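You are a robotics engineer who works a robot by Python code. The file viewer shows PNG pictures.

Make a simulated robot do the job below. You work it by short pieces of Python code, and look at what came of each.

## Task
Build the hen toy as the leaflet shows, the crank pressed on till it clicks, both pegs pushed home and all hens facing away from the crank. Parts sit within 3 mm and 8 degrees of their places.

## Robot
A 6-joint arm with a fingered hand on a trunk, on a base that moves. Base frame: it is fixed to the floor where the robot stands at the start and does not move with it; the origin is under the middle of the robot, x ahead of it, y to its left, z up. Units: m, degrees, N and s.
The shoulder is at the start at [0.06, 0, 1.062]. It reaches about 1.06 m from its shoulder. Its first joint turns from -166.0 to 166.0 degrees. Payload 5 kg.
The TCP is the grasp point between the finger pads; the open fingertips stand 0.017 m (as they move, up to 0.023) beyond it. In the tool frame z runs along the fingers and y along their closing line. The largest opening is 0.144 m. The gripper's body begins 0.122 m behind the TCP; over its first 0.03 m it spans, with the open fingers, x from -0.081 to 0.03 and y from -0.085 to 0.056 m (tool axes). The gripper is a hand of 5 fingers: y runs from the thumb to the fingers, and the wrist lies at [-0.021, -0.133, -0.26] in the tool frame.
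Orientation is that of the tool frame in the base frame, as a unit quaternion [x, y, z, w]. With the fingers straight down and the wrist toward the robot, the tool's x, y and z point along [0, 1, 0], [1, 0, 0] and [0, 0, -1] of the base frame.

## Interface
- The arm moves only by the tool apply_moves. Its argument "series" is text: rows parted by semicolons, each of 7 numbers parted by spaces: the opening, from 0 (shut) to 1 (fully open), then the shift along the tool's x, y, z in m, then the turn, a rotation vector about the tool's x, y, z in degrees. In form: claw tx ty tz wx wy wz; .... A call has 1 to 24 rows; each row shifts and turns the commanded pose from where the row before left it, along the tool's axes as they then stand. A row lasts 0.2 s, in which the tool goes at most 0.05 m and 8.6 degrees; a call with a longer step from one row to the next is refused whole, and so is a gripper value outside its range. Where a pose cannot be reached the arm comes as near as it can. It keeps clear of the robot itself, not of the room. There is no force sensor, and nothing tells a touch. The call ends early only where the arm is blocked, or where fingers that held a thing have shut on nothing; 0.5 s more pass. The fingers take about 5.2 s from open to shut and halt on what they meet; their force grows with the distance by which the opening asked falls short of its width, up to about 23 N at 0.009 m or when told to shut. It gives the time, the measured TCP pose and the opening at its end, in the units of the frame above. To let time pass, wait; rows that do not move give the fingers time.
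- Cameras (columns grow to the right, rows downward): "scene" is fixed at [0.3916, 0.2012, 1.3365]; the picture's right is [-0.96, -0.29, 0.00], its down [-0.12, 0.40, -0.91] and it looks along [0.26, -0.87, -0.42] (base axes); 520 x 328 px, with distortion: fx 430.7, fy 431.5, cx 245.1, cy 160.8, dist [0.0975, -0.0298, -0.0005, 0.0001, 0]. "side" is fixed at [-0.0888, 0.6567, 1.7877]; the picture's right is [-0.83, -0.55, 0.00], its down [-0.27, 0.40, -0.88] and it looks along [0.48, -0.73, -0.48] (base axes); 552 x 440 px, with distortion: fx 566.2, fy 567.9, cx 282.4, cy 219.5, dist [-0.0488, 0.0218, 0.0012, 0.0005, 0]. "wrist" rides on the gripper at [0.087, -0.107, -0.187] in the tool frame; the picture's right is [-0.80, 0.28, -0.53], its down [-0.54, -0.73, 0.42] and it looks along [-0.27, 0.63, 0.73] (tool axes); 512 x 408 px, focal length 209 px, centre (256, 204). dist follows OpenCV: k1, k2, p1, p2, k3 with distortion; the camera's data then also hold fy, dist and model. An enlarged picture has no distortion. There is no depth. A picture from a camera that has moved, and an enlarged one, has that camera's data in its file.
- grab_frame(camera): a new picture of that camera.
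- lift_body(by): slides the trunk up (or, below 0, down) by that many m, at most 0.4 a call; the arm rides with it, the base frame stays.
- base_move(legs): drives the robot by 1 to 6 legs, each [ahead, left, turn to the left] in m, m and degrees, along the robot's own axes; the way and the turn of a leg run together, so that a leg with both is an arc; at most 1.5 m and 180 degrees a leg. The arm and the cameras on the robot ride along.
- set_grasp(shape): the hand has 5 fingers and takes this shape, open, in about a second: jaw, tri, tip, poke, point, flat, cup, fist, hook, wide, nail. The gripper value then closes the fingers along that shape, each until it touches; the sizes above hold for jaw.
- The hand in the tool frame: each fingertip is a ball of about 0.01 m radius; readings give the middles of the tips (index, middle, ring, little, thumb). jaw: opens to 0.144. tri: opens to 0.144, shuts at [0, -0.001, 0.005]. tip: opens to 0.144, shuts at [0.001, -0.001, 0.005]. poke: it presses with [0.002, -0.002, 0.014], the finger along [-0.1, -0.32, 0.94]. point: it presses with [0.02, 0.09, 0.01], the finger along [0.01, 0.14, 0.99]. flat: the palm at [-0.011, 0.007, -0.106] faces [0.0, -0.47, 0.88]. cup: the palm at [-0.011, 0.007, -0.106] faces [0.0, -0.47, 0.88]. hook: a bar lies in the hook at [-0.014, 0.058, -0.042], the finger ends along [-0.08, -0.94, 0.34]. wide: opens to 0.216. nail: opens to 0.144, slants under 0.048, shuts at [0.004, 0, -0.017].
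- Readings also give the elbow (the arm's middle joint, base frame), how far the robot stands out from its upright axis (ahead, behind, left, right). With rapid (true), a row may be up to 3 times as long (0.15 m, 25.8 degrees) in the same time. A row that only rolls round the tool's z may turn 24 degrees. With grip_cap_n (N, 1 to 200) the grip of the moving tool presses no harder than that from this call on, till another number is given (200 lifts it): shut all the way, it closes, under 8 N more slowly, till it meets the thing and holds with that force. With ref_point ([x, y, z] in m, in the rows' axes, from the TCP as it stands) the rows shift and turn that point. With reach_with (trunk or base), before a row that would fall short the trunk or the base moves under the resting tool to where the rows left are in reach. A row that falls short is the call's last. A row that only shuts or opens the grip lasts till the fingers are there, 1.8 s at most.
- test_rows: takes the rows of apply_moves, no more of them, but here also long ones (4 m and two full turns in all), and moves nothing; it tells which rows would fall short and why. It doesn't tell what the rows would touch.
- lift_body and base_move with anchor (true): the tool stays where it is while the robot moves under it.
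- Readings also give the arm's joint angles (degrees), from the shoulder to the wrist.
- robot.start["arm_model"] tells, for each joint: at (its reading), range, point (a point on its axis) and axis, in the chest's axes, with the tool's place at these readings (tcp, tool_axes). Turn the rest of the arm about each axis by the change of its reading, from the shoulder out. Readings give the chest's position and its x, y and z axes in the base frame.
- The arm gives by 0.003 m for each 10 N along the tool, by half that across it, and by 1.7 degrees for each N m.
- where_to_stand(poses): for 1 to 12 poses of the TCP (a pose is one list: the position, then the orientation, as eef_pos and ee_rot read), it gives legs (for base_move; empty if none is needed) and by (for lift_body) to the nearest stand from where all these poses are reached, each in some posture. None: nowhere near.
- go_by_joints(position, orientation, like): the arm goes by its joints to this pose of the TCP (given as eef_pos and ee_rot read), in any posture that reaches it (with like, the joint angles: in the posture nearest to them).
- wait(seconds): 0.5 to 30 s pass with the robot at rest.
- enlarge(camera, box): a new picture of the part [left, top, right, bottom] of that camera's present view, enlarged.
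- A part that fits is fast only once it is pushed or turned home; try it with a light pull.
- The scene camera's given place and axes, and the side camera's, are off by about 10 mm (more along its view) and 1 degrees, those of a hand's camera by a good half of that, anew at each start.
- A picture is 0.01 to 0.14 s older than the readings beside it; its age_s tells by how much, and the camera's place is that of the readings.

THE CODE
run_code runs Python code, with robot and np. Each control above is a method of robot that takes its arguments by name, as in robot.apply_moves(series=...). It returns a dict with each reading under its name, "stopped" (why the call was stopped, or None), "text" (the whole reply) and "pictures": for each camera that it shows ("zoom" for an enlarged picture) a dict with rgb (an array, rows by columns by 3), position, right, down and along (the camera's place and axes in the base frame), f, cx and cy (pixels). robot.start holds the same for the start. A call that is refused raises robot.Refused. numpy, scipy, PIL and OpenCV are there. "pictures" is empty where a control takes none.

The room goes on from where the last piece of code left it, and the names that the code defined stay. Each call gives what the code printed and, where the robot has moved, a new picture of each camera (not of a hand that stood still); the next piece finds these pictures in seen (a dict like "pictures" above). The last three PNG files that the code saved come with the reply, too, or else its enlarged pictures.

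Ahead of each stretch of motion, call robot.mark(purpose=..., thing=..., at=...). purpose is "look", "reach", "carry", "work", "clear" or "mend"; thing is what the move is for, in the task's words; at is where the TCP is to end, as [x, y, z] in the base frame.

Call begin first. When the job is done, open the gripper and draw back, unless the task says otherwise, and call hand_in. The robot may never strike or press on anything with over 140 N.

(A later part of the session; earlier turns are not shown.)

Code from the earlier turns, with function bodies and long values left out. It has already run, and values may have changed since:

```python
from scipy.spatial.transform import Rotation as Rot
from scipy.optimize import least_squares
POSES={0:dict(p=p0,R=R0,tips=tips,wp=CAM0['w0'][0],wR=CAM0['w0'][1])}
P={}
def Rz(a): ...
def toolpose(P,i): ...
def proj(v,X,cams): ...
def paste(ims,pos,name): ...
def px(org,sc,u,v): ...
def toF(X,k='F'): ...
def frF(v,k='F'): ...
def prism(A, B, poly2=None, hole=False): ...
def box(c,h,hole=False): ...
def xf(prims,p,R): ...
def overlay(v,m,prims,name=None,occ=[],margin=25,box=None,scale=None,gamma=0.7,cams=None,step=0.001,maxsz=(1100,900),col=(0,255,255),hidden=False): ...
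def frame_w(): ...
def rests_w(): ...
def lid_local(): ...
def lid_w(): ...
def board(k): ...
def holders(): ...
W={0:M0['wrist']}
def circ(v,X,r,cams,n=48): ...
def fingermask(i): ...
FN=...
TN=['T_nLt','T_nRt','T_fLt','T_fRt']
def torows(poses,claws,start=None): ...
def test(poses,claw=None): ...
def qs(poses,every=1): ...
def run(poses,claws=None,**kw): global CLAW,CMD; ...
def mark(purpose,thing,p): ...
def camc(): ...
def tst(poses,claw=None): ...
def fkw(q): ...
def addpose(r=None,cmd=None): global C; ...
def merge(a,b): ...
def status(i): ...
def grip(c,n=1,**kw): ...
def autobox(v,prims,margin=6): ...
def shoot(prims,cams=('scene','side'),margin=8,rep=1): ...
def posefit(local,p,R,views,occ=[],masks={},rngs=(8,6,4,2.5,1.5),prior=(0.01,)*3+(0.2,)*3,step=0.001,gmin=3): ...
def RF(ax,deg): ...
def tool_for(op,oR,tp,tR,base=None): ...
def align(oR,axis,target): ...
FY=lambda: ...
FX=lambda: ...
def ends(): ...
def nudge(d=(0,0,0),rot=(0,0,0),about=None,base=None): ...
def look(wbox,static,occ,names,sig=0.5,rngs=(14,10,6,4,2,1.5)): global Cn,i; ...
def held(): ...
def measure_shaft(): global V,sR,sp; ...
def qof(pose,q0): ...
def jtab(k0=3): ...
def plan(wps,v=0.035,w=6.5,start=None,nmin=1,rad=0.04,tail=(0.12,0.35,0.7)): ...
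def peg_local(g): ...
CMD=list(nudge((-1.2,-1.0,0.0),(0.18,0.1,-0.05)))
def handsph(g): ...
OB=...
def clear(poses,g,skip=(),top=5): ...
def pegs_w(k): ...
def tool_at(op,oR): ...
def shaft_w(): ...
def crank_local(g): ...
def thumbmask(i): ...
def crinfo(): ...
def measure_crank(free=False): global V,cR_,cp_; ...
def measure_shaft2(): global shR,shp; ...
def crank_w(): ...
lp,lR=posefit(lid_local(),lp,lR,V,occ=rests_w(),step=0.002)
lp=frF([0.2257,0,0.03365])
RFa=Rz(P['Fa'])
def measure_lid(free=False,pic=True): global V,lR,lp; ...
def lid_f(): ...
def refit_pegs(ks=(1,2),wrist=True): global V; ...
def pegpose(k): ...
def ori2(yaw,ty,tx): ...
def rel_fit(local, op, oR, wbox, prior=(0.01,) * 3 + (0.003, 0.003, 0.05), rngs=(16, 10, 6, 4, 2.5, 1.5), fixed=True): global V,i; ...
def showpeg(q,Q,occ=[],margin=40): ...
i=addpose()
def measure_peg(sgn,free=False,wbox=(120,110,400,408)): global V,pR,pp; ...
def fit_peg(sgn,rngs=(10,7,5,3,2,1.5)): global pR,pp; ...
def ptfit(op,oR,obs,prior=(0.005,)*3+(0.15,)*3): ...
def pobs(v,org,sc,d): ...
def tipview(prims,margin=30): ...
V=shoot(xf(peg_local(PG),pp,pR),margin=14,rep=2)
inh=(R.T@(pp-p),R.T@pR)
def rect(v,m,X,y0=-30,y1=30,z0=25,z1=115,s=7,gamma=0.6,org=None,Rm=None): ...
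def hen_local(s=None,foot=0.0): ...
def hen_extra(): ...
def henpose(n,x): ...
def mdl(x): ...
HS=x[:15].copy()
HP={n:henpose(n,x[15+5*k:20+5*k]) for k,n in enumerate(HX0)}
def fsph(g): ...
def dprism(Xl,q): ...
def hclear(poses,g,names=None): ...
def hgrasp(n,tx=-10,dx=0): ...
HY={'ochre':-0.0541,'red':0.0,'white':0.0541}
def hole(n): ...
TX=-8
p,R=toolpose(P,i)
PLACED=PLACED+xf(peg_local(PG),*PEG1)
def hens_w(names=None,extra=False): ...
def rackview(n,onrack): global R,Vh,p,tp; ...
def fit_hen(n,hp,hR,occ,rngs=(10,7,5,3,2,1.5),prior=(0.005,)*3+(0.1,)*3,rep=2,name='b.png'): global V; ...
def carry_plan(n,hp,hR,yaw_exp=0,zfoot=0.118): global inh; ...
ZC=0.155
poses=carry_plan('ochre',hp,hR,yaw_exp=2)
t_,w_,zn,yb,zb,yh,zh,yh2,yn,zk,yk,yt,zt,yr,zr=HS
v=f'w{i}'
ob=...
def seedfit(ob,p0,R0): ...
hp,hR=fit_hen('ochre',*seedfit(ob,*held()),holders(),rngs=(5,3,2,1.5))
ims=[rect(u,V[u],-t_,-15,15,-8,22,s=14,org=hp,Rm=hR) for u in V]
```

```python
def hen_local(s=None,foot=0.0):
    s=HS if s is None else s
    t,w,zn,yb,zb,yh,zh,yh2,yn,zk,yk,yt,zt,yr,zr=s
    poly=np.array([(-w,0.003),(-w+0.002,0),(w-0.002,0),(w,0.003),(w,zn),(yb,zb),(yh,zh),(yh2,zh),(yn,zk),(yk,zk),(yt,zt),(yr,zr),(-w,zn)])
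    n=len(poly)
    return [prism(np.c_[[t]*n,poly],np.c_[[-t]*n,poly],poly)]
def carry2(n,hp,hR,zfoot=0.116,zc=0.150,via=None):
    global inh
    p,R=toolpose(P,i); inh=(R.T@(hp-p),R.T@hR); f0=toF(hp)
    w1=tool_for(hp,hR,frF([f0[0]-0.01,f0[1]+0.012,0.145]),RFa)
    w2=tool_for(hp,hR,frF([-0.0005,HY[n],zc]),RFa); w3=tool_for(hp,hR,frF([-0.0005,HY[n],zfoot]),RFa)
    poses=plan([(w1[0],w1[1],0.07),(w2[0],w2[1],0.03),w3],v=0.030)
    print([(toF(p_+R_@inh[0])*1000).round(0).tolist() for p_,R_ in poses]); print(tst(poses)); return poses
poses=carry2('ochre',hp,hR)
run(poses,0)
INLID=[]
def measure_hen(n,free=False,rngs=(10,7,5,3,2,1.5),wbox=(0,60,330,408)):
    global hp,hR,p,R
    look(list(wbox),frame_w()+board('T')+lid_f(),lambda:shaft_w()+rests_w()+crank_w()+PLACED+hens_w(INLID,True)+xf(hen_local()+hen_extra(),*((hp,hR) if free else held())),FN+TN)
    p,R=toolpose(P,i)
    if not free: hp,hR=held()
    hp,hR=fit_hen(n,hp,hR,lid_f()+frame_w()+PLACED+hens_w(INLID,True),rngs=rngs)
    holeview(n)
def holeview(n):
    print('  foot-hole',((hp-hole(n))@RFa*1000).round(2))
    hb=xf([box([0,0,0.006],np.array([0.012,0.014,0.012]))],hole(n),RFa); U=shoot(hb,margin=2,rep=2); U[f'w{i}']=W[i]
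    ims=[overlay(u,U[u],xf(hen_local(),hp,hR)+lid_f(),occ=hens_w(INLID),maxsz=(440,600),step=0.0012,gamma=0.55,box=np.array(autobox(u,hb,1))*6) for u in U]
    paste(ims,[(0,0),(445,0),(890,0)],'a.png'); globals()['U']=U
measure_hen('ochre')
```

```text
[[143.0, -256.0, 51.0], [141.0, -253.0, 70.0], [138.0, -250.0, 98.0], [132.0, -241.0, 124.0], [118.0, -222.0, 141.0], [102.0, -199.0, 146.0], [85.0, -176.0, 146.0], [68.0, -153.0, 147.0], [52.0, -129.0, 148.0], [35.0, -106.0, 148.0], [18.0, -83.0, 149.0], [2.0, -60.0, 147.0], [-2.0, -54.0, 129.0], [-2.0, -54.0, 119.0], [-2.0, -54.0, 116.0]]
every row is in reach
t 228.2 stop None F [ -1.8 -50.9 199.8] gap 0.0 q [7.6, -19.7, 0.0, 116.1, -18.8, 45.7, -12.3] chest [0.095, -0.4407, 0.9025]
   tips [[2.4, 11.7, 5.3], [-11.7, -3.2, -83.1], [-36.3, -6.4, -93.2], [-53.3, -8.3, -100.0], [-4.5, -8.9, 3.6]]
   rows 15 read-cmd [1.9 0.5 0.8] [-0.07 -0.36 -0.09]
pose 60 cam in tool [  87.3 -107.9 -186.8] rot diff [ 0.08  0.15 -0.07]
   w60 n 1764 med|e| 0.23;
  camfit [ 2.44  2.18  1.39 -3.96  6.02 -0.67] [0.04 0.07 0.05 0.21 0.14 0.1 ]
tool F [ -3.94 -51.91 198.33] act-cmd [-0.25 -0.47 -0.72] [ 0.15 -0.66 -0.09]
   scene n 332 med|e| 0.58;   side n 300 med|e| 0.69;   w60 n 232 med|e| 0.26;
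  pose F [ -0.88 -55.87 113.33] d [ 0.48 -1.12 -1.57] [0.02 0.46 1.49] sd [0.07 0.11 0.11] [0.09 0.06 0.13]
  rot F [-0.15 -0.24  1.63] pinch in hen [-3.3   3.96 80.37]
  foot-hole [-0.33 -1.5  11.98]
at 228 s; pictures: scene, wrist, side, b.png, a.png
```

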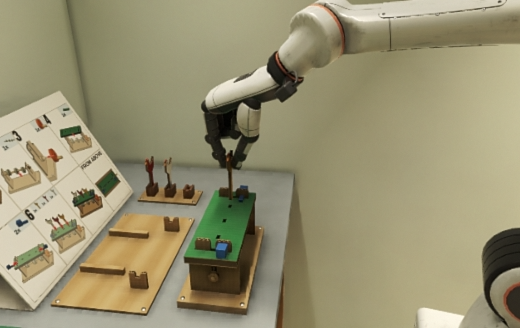

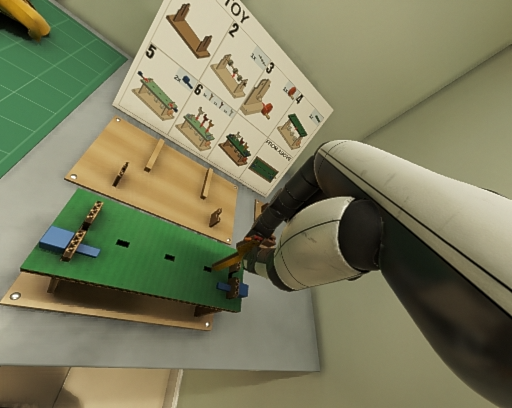

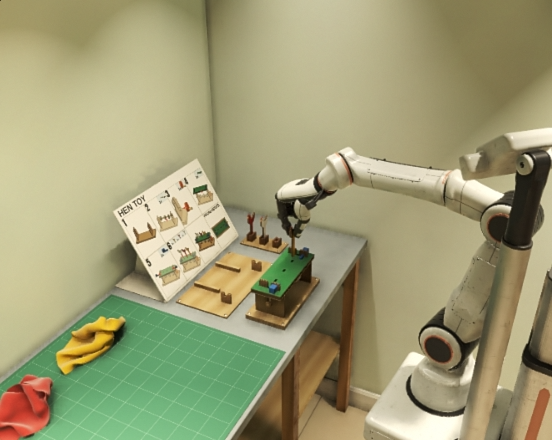

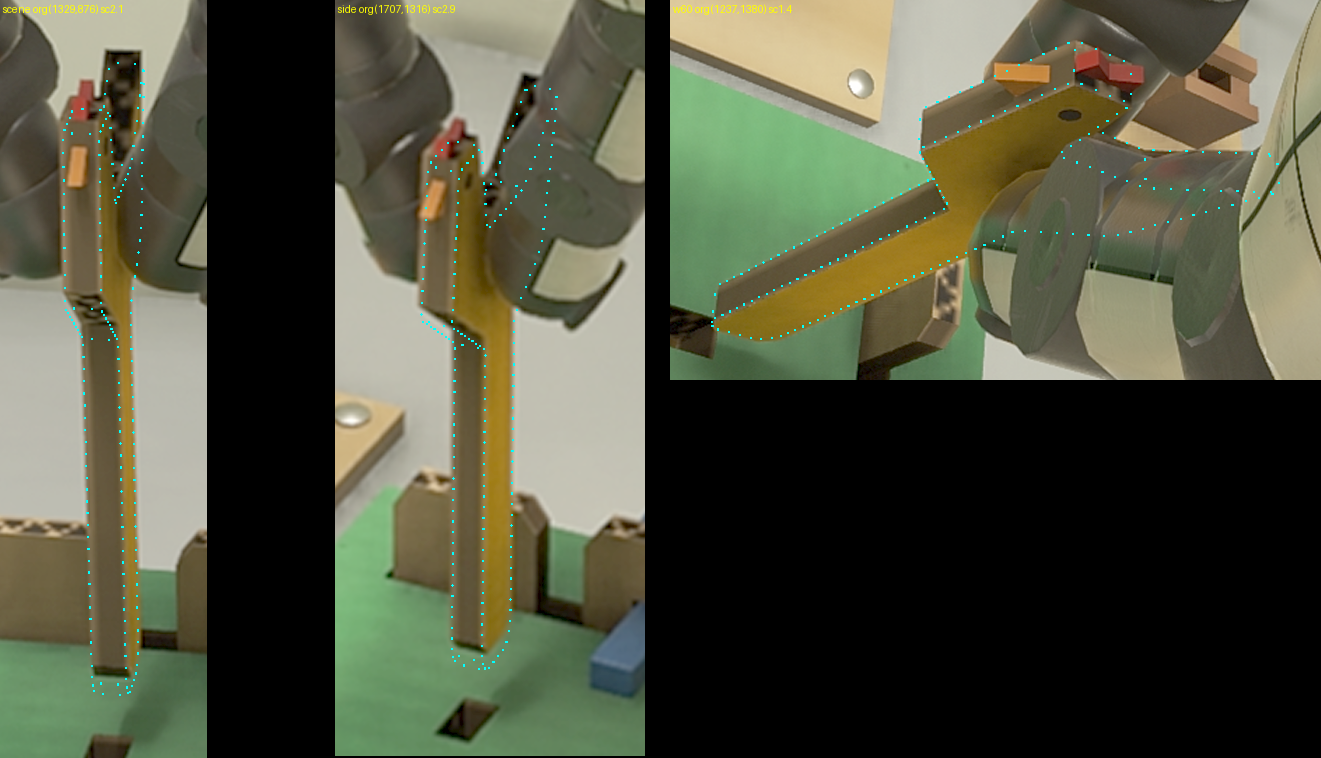

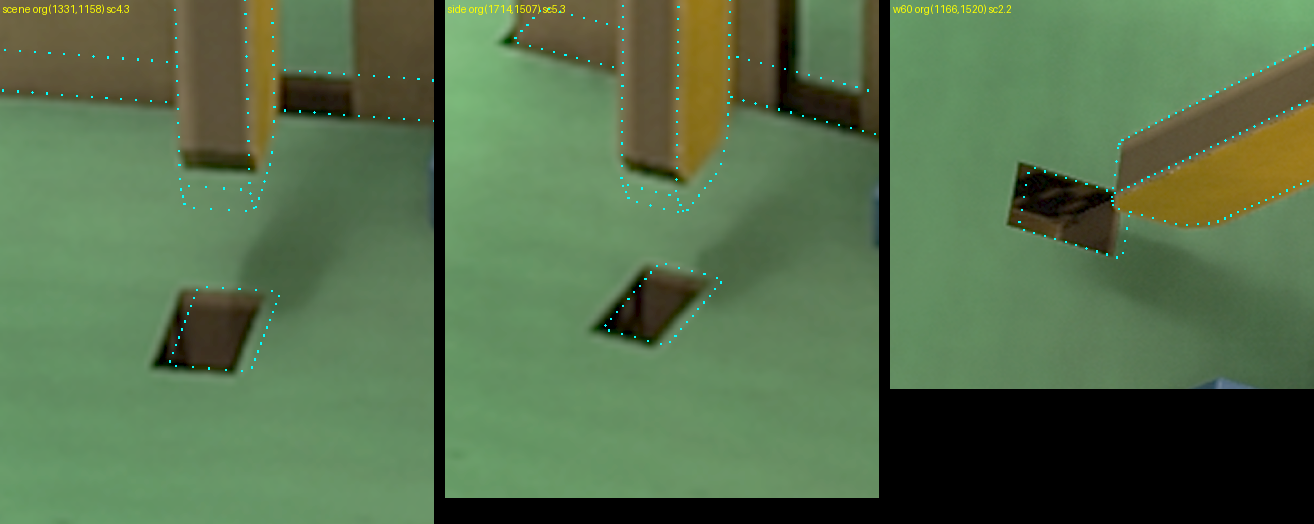

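```python
def refit_lid(wrist=False):
    global lp,lR
    VL=shoot(lid_f(),margin=6,rep=2)
    if wrist: VL[f'w{i}']=W[i]
    p,R=toolpose(P,i); S,N=handsph(0.01); X=p+S[:,:3]@R.T
    mk={u:[circ(u,X[j],S[j,3]+0.003,C) for j in range(len(S)) if N[j]!='wrist'] for u in('scene','side')}; mk[f'w{i}']=fingermask(i)
    lp,lR=posefit(lid_local(),lp,lR,VL,occ=frame_w()+PLACED+hens_w(INLID)+xf(hen_local(),hp,hR),masks=mk,rngs=(6,4,2.5,1.5),prior=(0.003,0.003,0.00005,0.0003,0.0003,0.02),step=0.001)
    print('lid rot',np.degrees(Rot.from_matrix(RFa.T@lR).as_rotvec()).round(2)); return VL
VL=refit_lid()
paste([overlay(u,VL[u],lid_f()+frame_w()+PLACED,maxsz=(660,800),step=0.003,gamma=0.6) for u in VL],[(0,0),(665,0)],'c.png')
measure_hen('ochre')
```

```text
scene n 1158 med|e| 0.33;   side n 1068 med|e| 0.34;
  pose F [  0.5    0.64 101.37] d [ 1.04  0.9  -0.  ] [ 0.   -0.   -0.01] sd [0.03 0.07 0.05] [0.01 0.02 0.02]
lid rot [ 0.03 -0.14 -0.02]
pose 61 cam in tool [  87.3 -107.9 -186.8] rot diff [ 0.08  0.15 -0.07]
   w61 n 2297 med|e| 0.3;
  camfit [-0.1   1.4  -0.54 -2.14 -1.71 -0.22] [0.03 0.07 0.04 0.18 0.11 0.1 ]
tool F [ -2.64 -51.65 199.61] act-cmd [ 1.05 -0.21  0.55] [ 0.11 -0.21 -0.11]
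   scene n 384 med|e| 0.42;   side n 353 med|e| 0.26;   w61 n 292 med|e| 0.48;
  pose F [ -1.25 -54.87 116.64] d [-0.54 -0.31  0.49] [-0.37  0.16  0.64] sd [0.05 0.09 0.09] [0.06 0.05 0.13]
  rot F [-0.59 -0.09  0.76] pinch in hen [-1.95  2.54 78.34]
  foot-hole [-1.73 -1.4  15.3 ]
at 228 s; pictures: c.png, b.png, a.png
```

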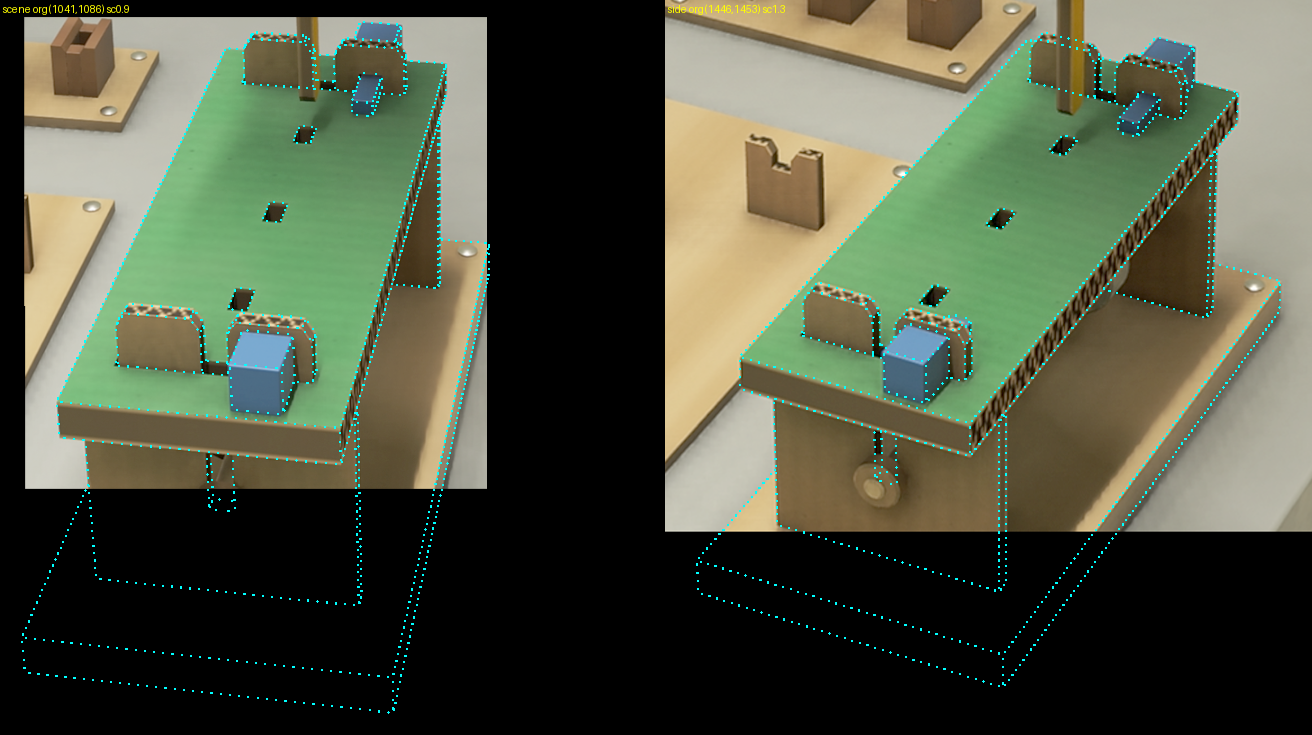

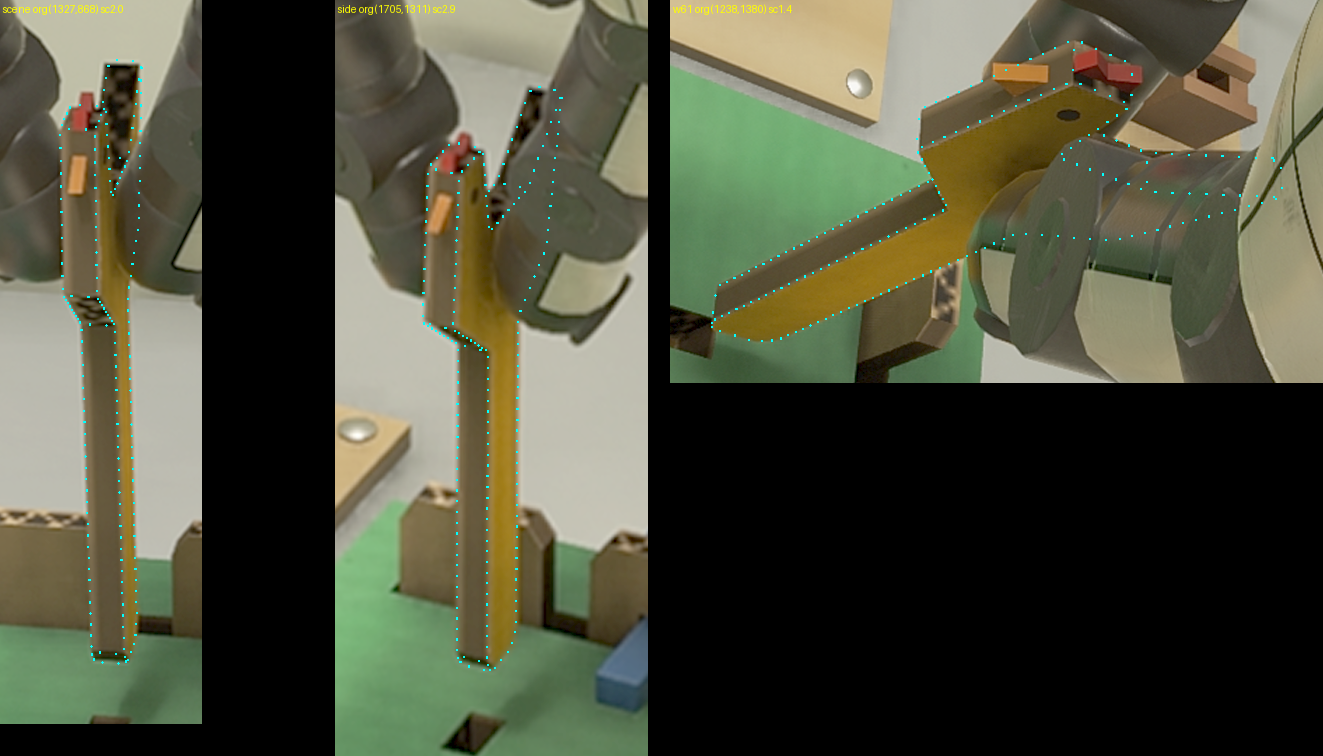

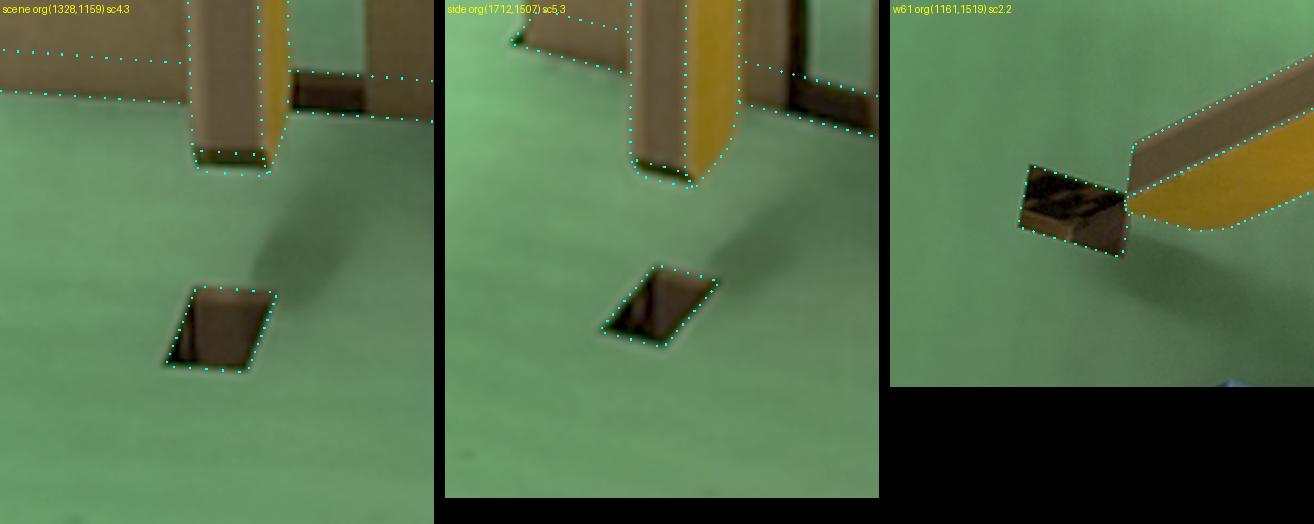

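```python
inh=(R.T@(hp-p),R.T@hR)
tgt=tool_for(hp,hR,hole('ochre')+[0,0,0.002],RFa)
run(plan([tgt],v=0.007,nmin=4),0)
measure_hen('ochre',rngs=(6,4,3,2,1.5))
```

```text
t 229.3 stop None F [ -1.9 -50.8 187.6] gap 0.0 q [7.5, -19.3, 0.0, 117.3, -18.7, 44.1, -10.7] chest [0.0951, -0.4407, 0.9025]
   tips [[2.4, 11.7, 5.3], [-11.7, -3.2, -83.1], [-36.3, -6.4, -93.2], [-53.3, -8.3, -100.0], [-4.5, -8.9, 3.6]]
   rows 5 read-cmd [-0.1  0.   1.8] [-0.2  -0.33  0.2 ]
pose 62 cam in tool [  86.7 -106.  -186.3] rot diff [ 0.04  0.17 -0.13]
   w62 n 2212 med|e| 0.29;
  camfit [-0.69  0.83 -0.34 -2.98 -1.68 -0.25] [0.03 0.05 0.04 0.16 0.11 0.09]
tool F [ -1.23 -51.51 187.06] act-cmd [ 0.56 -0.65  1.26] [ 0.01 -0.17  0.15]
   scene n 366 med|e| 0.31;   side n 338 med|e| 0.33;   w62 n 282 med|e| 0.44;
  pose F [  0.03 -53.7  103.7 ] d [ 0.09  0.32 -0.37] [ 0.37 -0.07 -0.73] sd [0.05 0.11 0.09] [0.09 0.05 0.13]
  rot F [ 0.28 -0.03 -0.47] pinch in hen [-1.97  2.71 78.69]
  foot-hole [-0.45 -0.24  2.35]
at 229 s; pictures: scene, wrist, side, b.png, a.png
```

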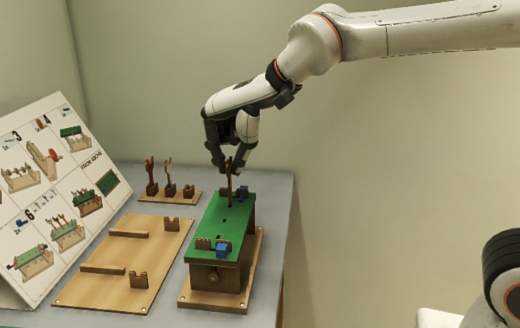

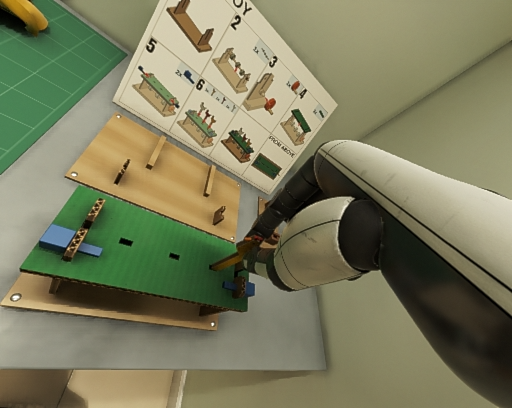

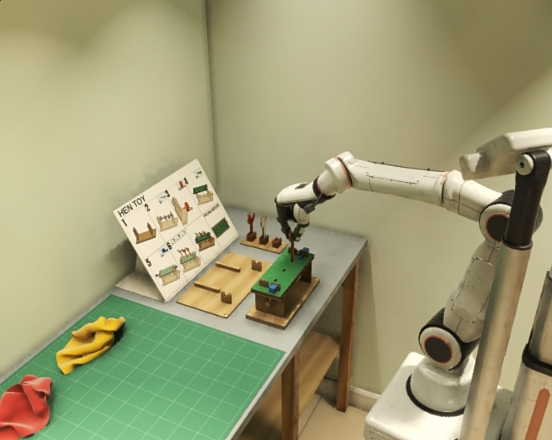

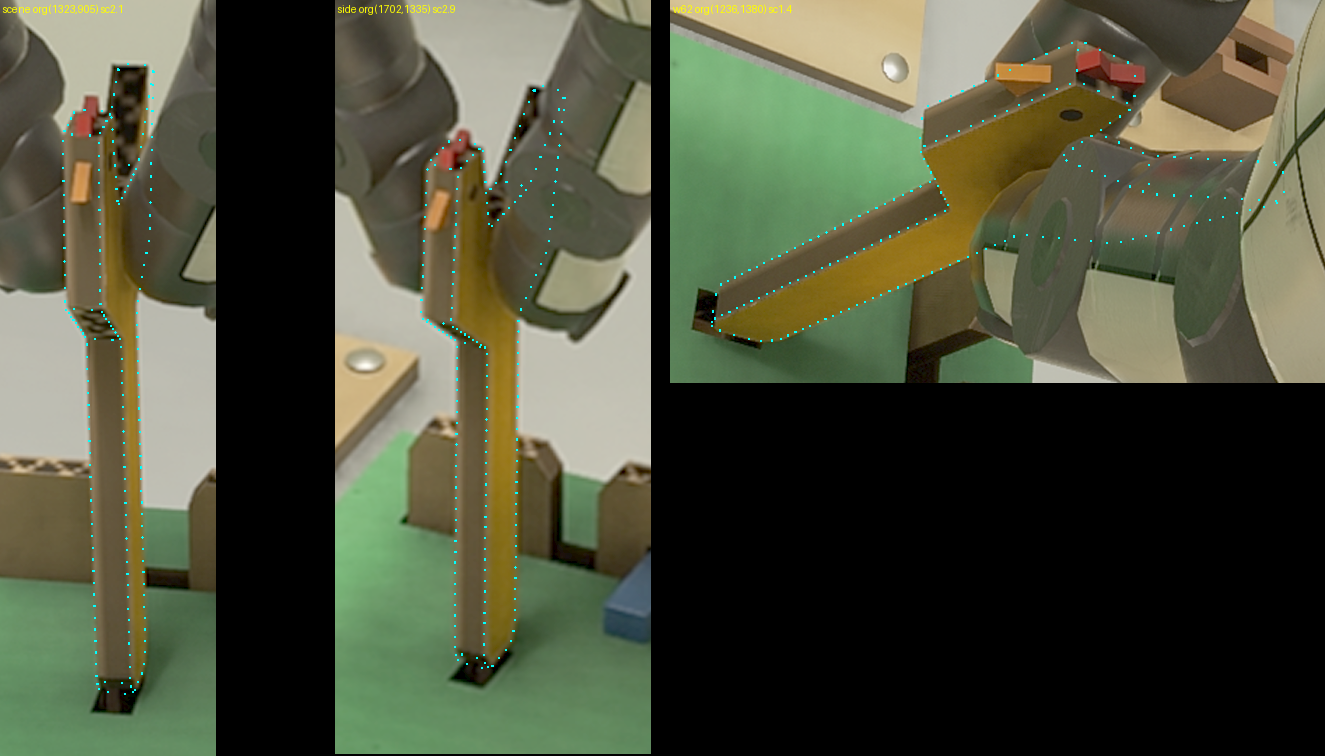

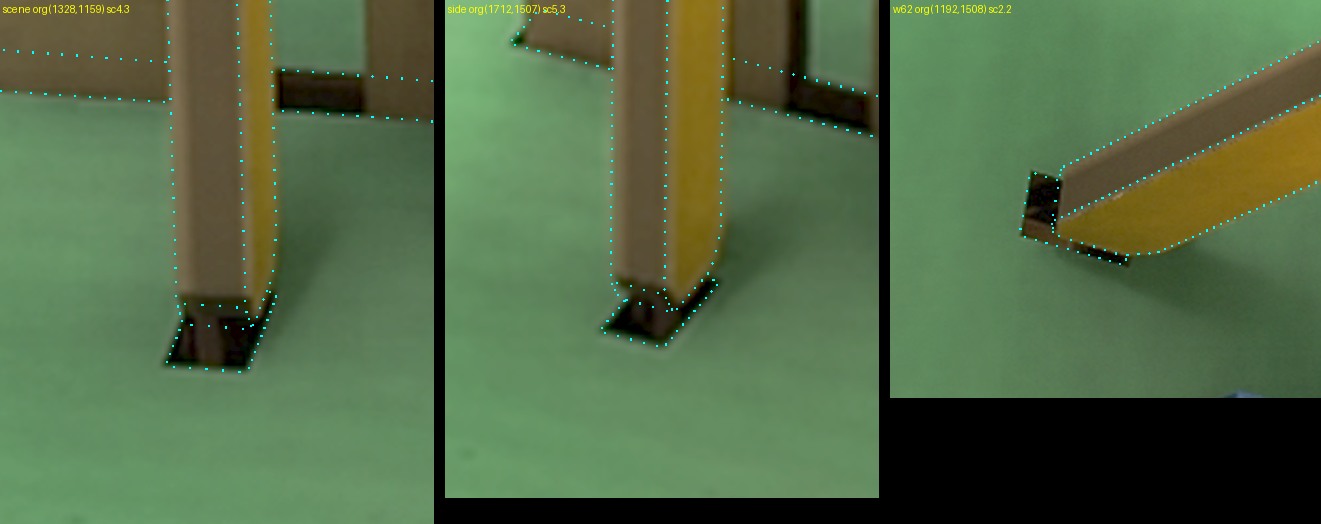

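```python
for q in shaft_w(): print(q['k'],(toF(q['A'])*1000).round(1) if q['k']=='c' else '',(toF(q['B'])*1000).round(1) if q['k']=='c' else '',q.get('r'))
b=tuple(CMD)
poses=[nudge((0.55,0.6,-z),base=b) for z in (0.7,1.7,3.0,4.6,6.2,7.4,8.0)]
run(poses,0)
measure_hen('ochre',rngs=(8,6,4,3,2,1.5))
```

```text
c [   1.1 -120.    51.3] [ -0.1 104.2  52. ] 0.004
c [-0.  95.  51.9] [ -0.1 103.2  52. ] 0.0087
c [  1.  -97.   51.3] [   1.1 -105.    51.3] 0.0087
c [   1.1 -105.    51.3] [   1.1 -109.    51.3] 0.008999275470201554
c [ 2.5 45.1 56.6] [ 2.4 61.2 56.7] 0.01745
c [ 3.9 -9.  47.6] [ 3.8  7.1 47.6] 0.01745
c [ -4.4 -63.2  50.4] [ -4.5 -47.1  50.4] 0.01745
t 231.0 stop None F [ -0.8 -50.  178.2] gap 0.0 q [7.2, -19.0, 0.0, 118.3, -18.9, 42.6, -9.6] chest [0.095, -0.4407, 0.9025]
   tips [[2.4, 11.7, 5.3], [-11.7, -3.2, -83.1], [-36.3, -6.4, -93.2], [-53.3, -8.3, -100.0], [-4.5, -8.9, 3.6]]
   rows 7 read-cmd [0.5 0.3 0.4] [-0.23 -0.49  0.21]
pose 63 cam in tool [  87.4 -105.6 -187.8] rot diff [0.08 0.35 0.02]
   w63 n 2139 med|e| 0.3;
  camfit [-0.86 -0.09 -0.08 -0.79 -2.19  1.4 ] [0.03 0.05 0.04 0.15 0.11 0.09]
tool F [  0.07 -49.79 178.21] act-cmd [1.3  0.47 0.42] [-0.11 -0.2   0.14]
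   scene n 349 med|e| 0.49;   side n 318 med|e| 0.42;   w63 n 269 med|e| 0.47;
  pose F [  0.49 -52.61  95.14] d [-0.78 -0.14 -0.09] [-0.1   0.71  0.53] sd [0.1  0.16 0.1 ] [0.12 0.08 0.11]
  rot F [-0.31  0.72  0.78] pinch in hen [-2.1   2.56 78.42]
  foot-hole [ 0.01  0.86 -6.21]
at 231 s; pictures: scene, wrist, side, b.png, a.png
```

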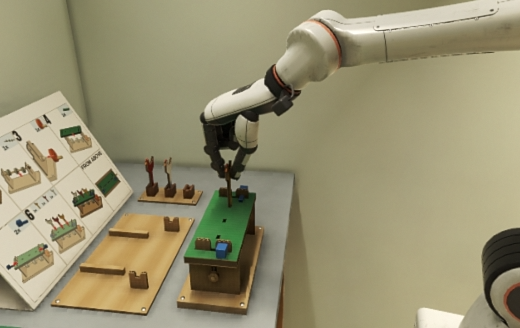

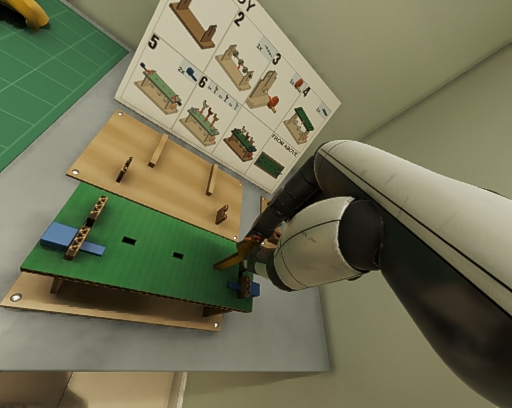

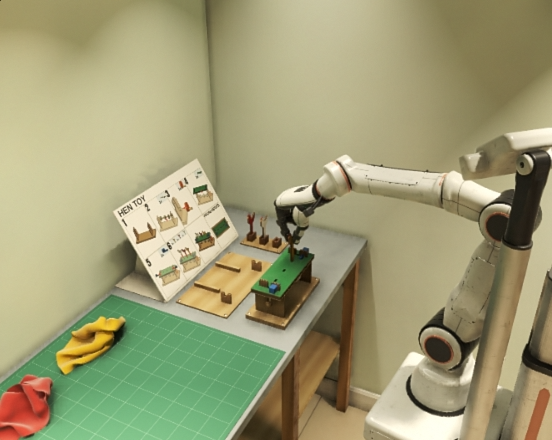

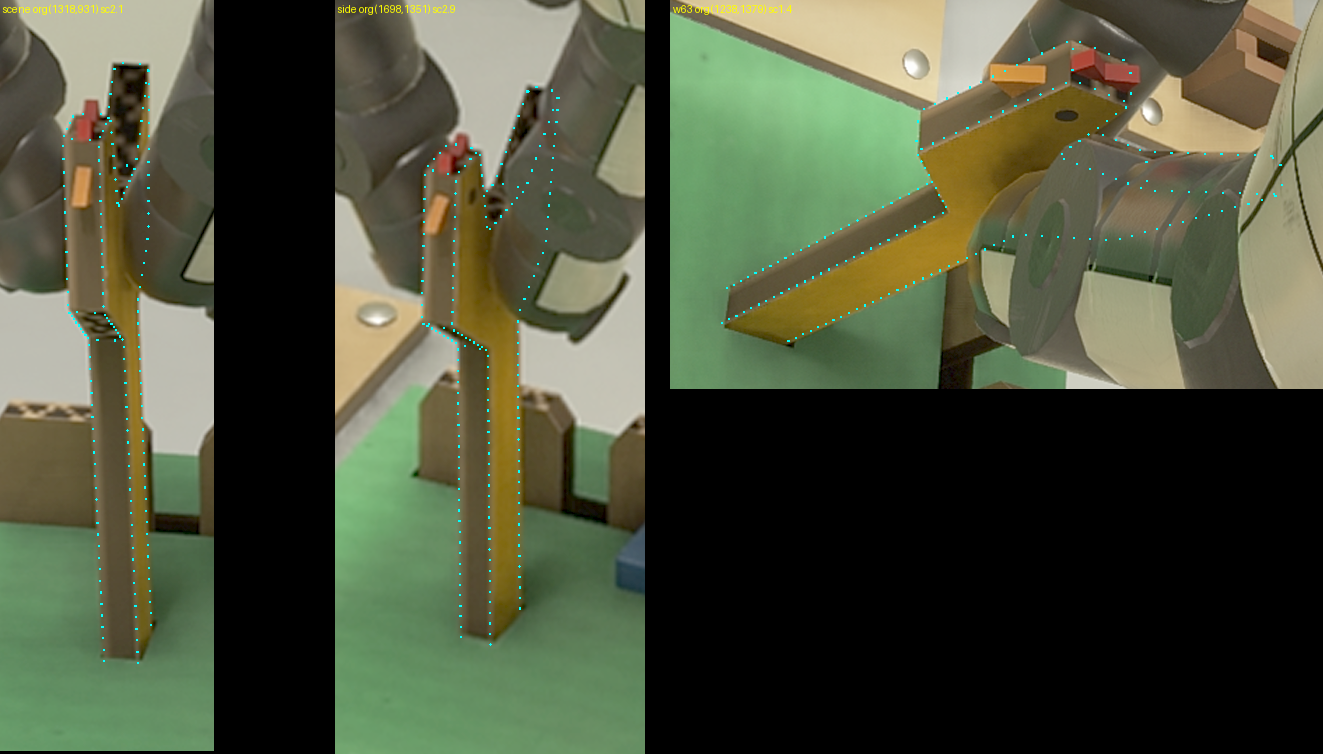

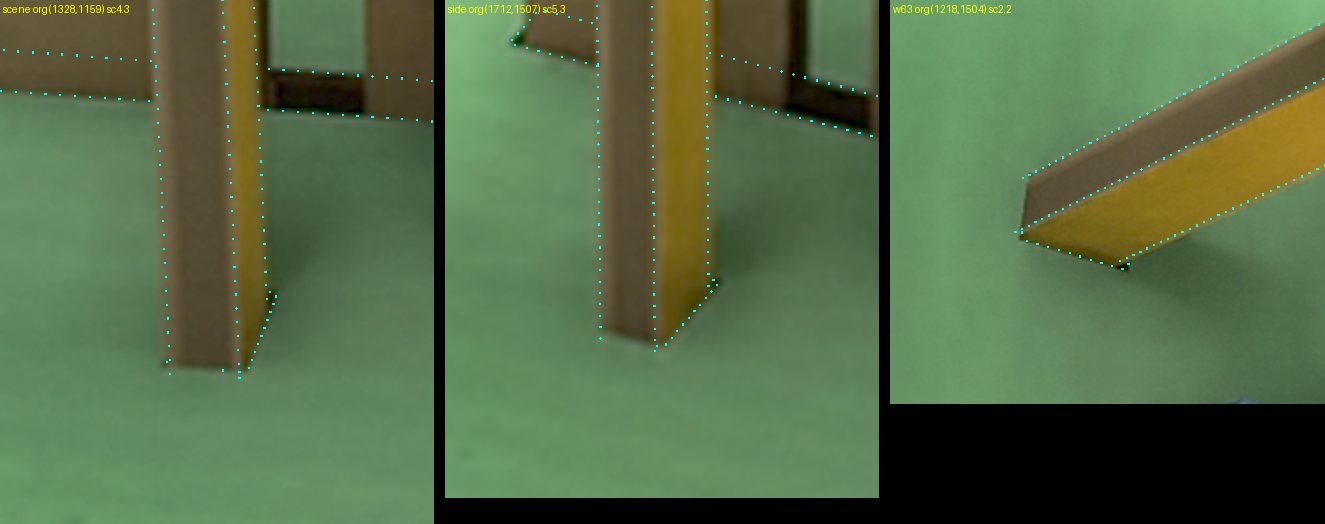

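```python
inh=(R.T@(hp-p),R.T@hR)
b=tuple(CMD)
poses=[nudge((-0.7*min(1,z/6),-0.6*min(1,z/6),-z),base=b) for z in (1.5,4.5,9,14,19,23,25.5,26.6,27.0)]
run(poses,0)
measure_hen('ochre',rngs=(8,6,4,3,2,1.5))
```

```text
t 233.1 stop None F [ -1.1 -50.8 151.4] gap 0.0 q [7.5, -18.7, 0.0, 121.9, -18.1, 38.1, -7.8] chest [0.095, -0.4407, 0.9025]
   tips [[2.4, 11.7, 5.3], [-11.7, -3.2, -83.1], [-36.3, -6.4, -93.2], [-53.3, -8.3, -100.0], [-4.5, -8.9, 3.6]]
   rows 9 read-cmd [0.8 0.  0.6] [-0.23 -0.49  0.21]
pose 64 cam in tool [  87.  -106.4 -187.6] rot diff [ 0.06  0.3  -0.17]
   w64 n 1623 med|e| 0.31;
  camfit [-0.44  0.88 -0.28 -2.15 -3.21 -1.11] [0.03 0.04 0.04 0.16 0.11 0.09]
tool F [ -1.1  -51.27 151.22] act-cmd [ 0.83 -0.41  0.43] [-0.03 -0.18  0.19]
   scene n 263 med|e| 0.28;   side n 231 med|e| 0.55;   w64 n 174 med|e| 0.27;
  pose F [  0.65 -53.57  67.89] d [ 1.35  0.4  -0.25] [ 0.38 -0.88  0.12] sd [0.12 0.18 0.1 ] [0.13 0.09 0.11]
  rot F [ 0.13 -0.14  0.95] pinch in hen [-2.24  2.68 78.68]
  foot-hole [  0.17  -0.11 -33.46]
at 233 s; pictures: scene, wrist, side, b.png, a.png
```

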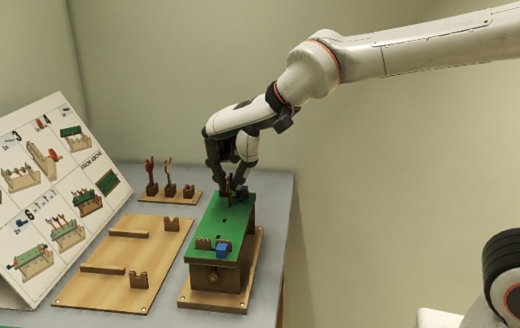

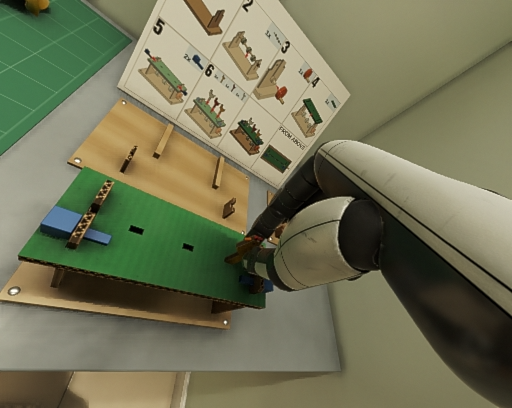

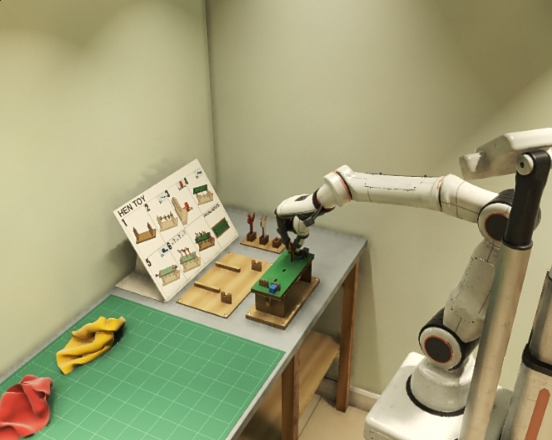

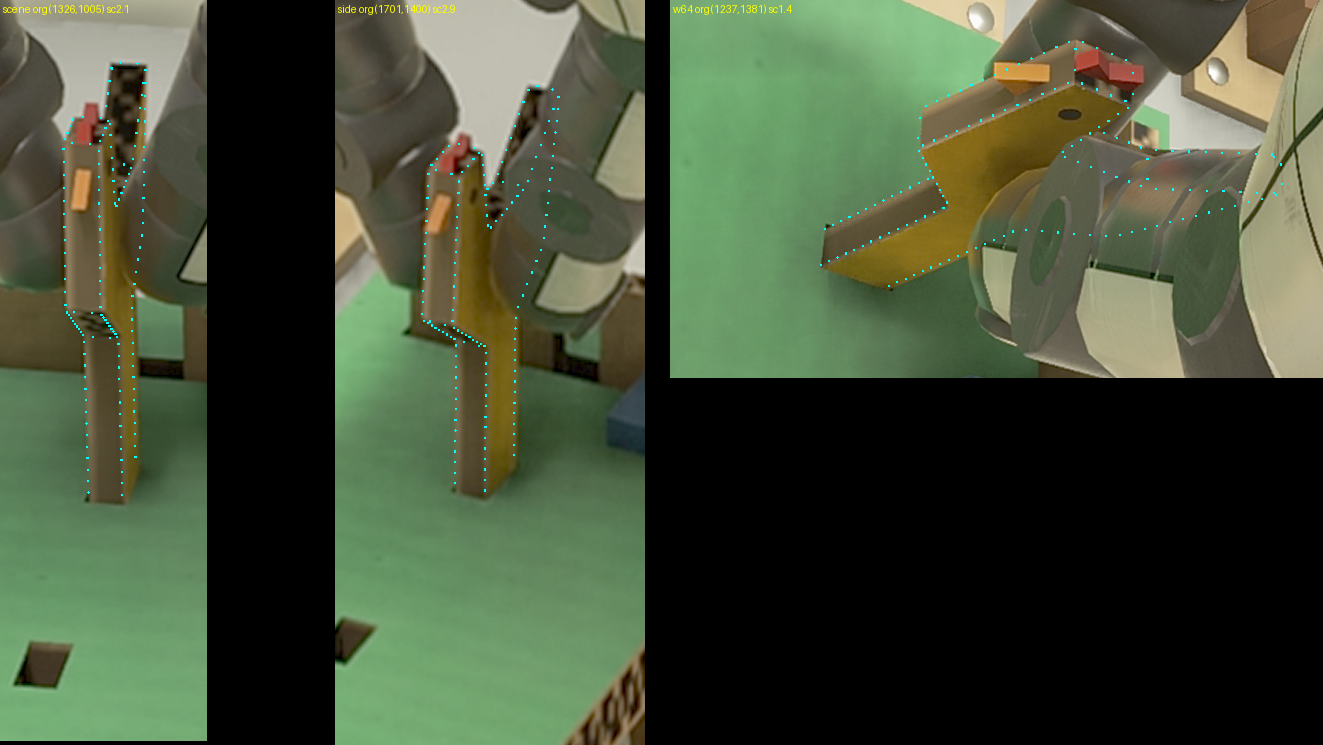

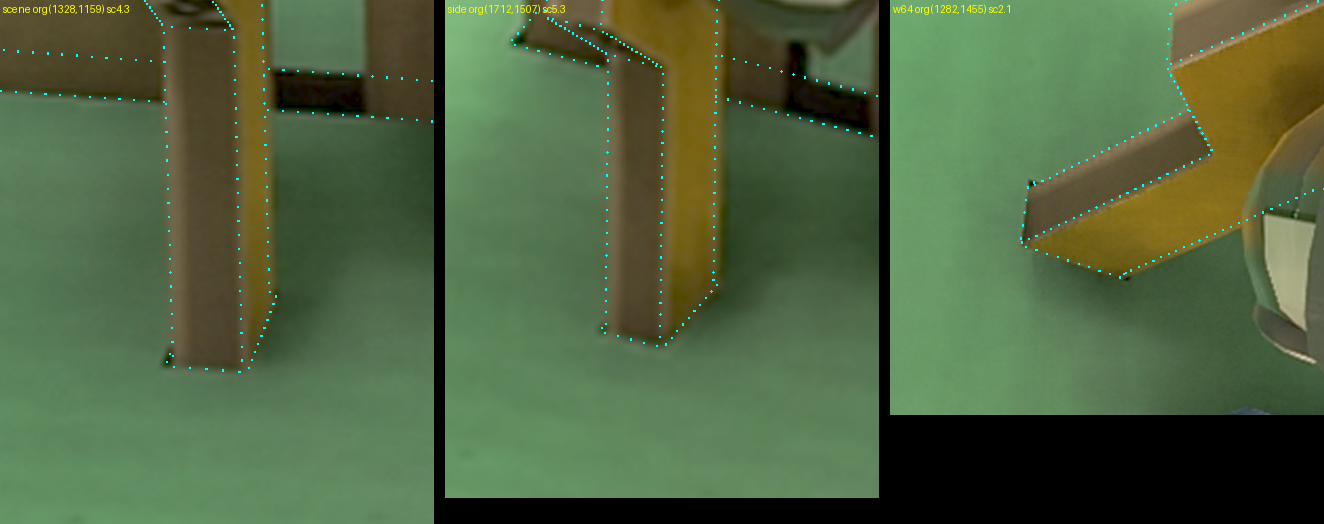

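```python
mark('clear','ochre hen',CMD[0])
grip(0.125,1)
measure_hen('ochre',free=True,rngs=(10,8,6,4,3,2,1.5))
tp=POSES[i]['tips']; print('tips in hen',((p+tp[[0,4]]@R.T-hp)@hR*1000).round(1).tolist())
```

```text
t 234.6 stop None F [ -1.1 -50.8 151.5] gap 0.0164 q [7.5, -18.7, 0.0, 121.9, -18.1, 38.1, -7.9] chest [0.095, -0.4407, 0.9025]
   tips [[1.9, 18.7, 6.1], [-12.3, -5.9, -71.6], [-35.3, -9.1, -80.1], [-51.4, -11.3, -89.8], [-0.5, -20.9, 5.6]]
   rows 1 read-cmd [0.8 0.  0.7] [-0.23 -0.49  0.21]
pose 65 cam in tool [  86.9 -106.3 -187.7] rot diff [ 0.09  0.31 -0.18]
   w65 n 1615 med|e| 0.3;
  camfit [-0.46  0.91 -0.29 -2.27 -2.91 -0.97] [0.03 0.04 0.04 0.16 0.11 0.09]
tool F [ -1.07 -51.34 151.39] act-cmd [ 0.87 -0.48  0.59] [-0.02 -0.19  0.17]
   scene n 248 med|e| 0.38;   side n 224 med|e| 0.66;   w65 n 175 med|e| 0.5;
  pose F [  1.45 -52.97  65.6 ] d [ 0.8   0.6  -2.29] [ 1.43 -0.44 -1.96] sd [0.15 0.24 0.12] [0.17 0.11 0.12]
  rot F [ 1.56 -0.6  -1.01] pinch in hen [-2.45  3.95 81.08]
  foot-hole [  0.97   0.49 -35.74]
tips in hen [[17.4, 0.6, 81.6], [-21.6, 7.1, 77.9]]
at 235 s; pictures: scene, wrist, side, b.png, a.png
```

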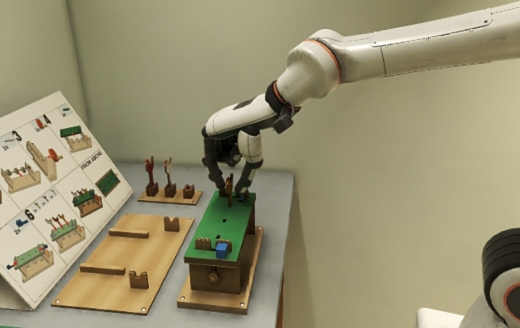

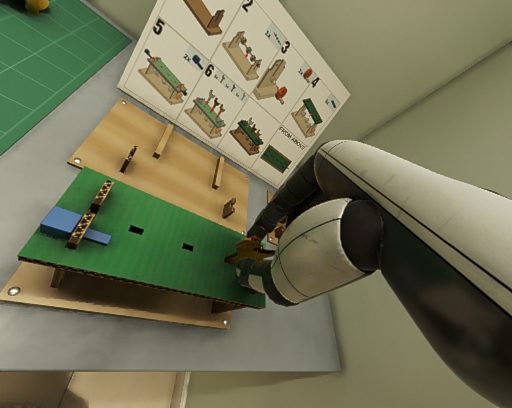

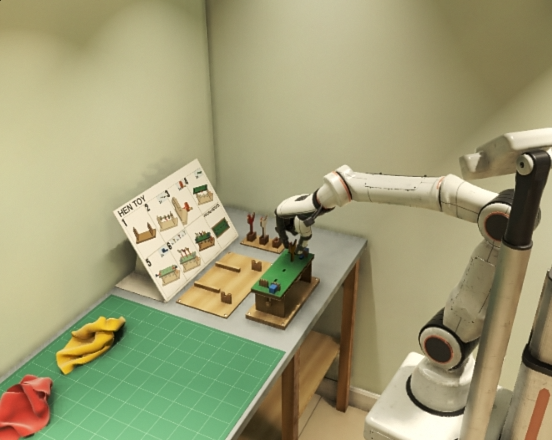

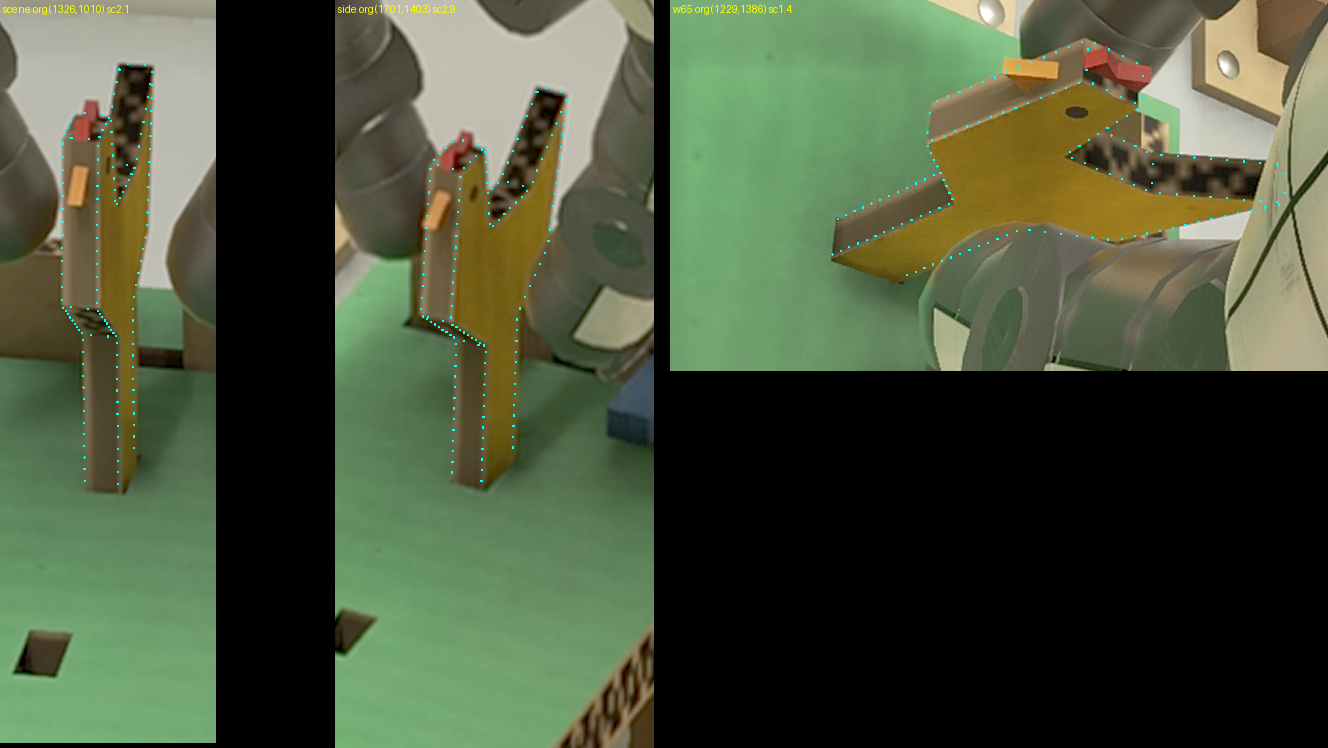

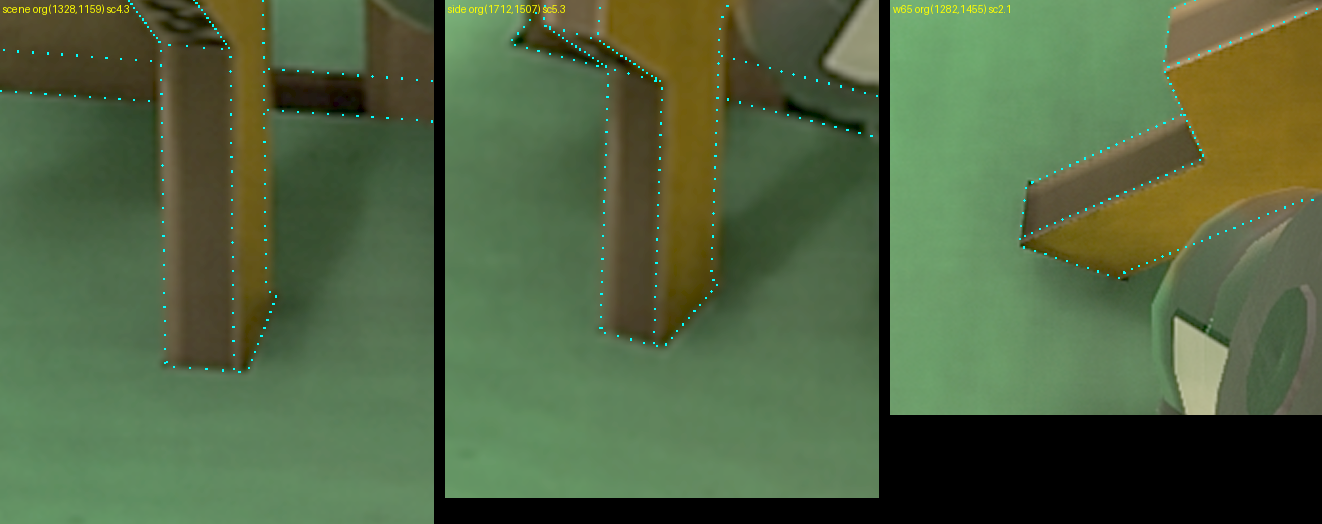

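```python
HP['ochre']=(hp,hR); INLID=['ochre']; OB['ochre']=(np.array([-0.003,-0.08,0.06]),np.array([0.004,-0.03,0.173]))
def recheck(n):
    U=shoot(xf(hen_local(),*HP[n]),margin=8)
    q,Q=posefit(hen_local(),*HP[n],U,occ=holders()+xf(hen_extra(),*HP[n]),prior=(0.002,0.0005,0.0005,0.01,0.03,0.03),rngs=(6,4,2.5,1.5))
    paste([overlay(u,U[u],xf(hen_local(),*HP[n]),occ=holders(),maxsz=(400,600),step=0.002,margin=50) for u in U],[(0,0),(405,0)],'a.png')
recheck('white')
HPIN=np.array([0,-0.002,0.0775])
n='white'; g_=hgrasp(n,TX,-0.002); hov=(g_[0]+[0,0,0.040],g_[1])
a=nudge((0.5,0,72))
poses=plan([(a[0],a[1],0.025),(hov[0]+[0,0,0.045],hov[1],0.04),hov],v=0.032)
print([(toF(p_)*1000).round(0).tolist() for p_,R_ in poses]); print(tst(poses)); print(hclear(poses,0.018)); print(clear(poses,0.018,skip=('ochre','white','red')))
```

```text
scene n 331 med|e| 0.32;   side n 343 med|e| 0.25;
  pose F [ 195.43 -250.46    5.05] d [-0.08  0.22  0.05] [-0.29 -0.21 -0.14] sd [0.21 0.4  0.26] [0.3  0.17 0.19]
[[-2.0, -51.0, 161.0], [-2.0, -51.0, 182.0], [1.0, -54.0, 213.0], [22.0, -75.0, 217.0], [44.0, -97.0, 211.0], [65.0, -120.0, 206.0], [87.0, -142.0, 200.0], [109.0, -164.0, 194.0], [130.0, -187.0, 189.0], [152.0, -209.0, 183.0], [174.0, -231.0, 178.0], [192.0, -250.0, 164.0], [194.0, -253.0, 142.0], [194.0, -253.0, 131.0], [194.0, -253.0, 127.0]]
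every row is in reach
ochre/index 5.2@0; ochre/thumb 7.0@0; white/thumb 13.1@14; white/index 14.2@14; red/index 22.8@14; ochre/middle 29.9@0
tab2 41 (index,row0); lid 42 (thumb,row0); peg1 49 (thumb,row0); W2 68 (thumb,row0); h_white 79 (thumb,row14)
at 235 s; pictures: scene, wrist, side, a.png
```

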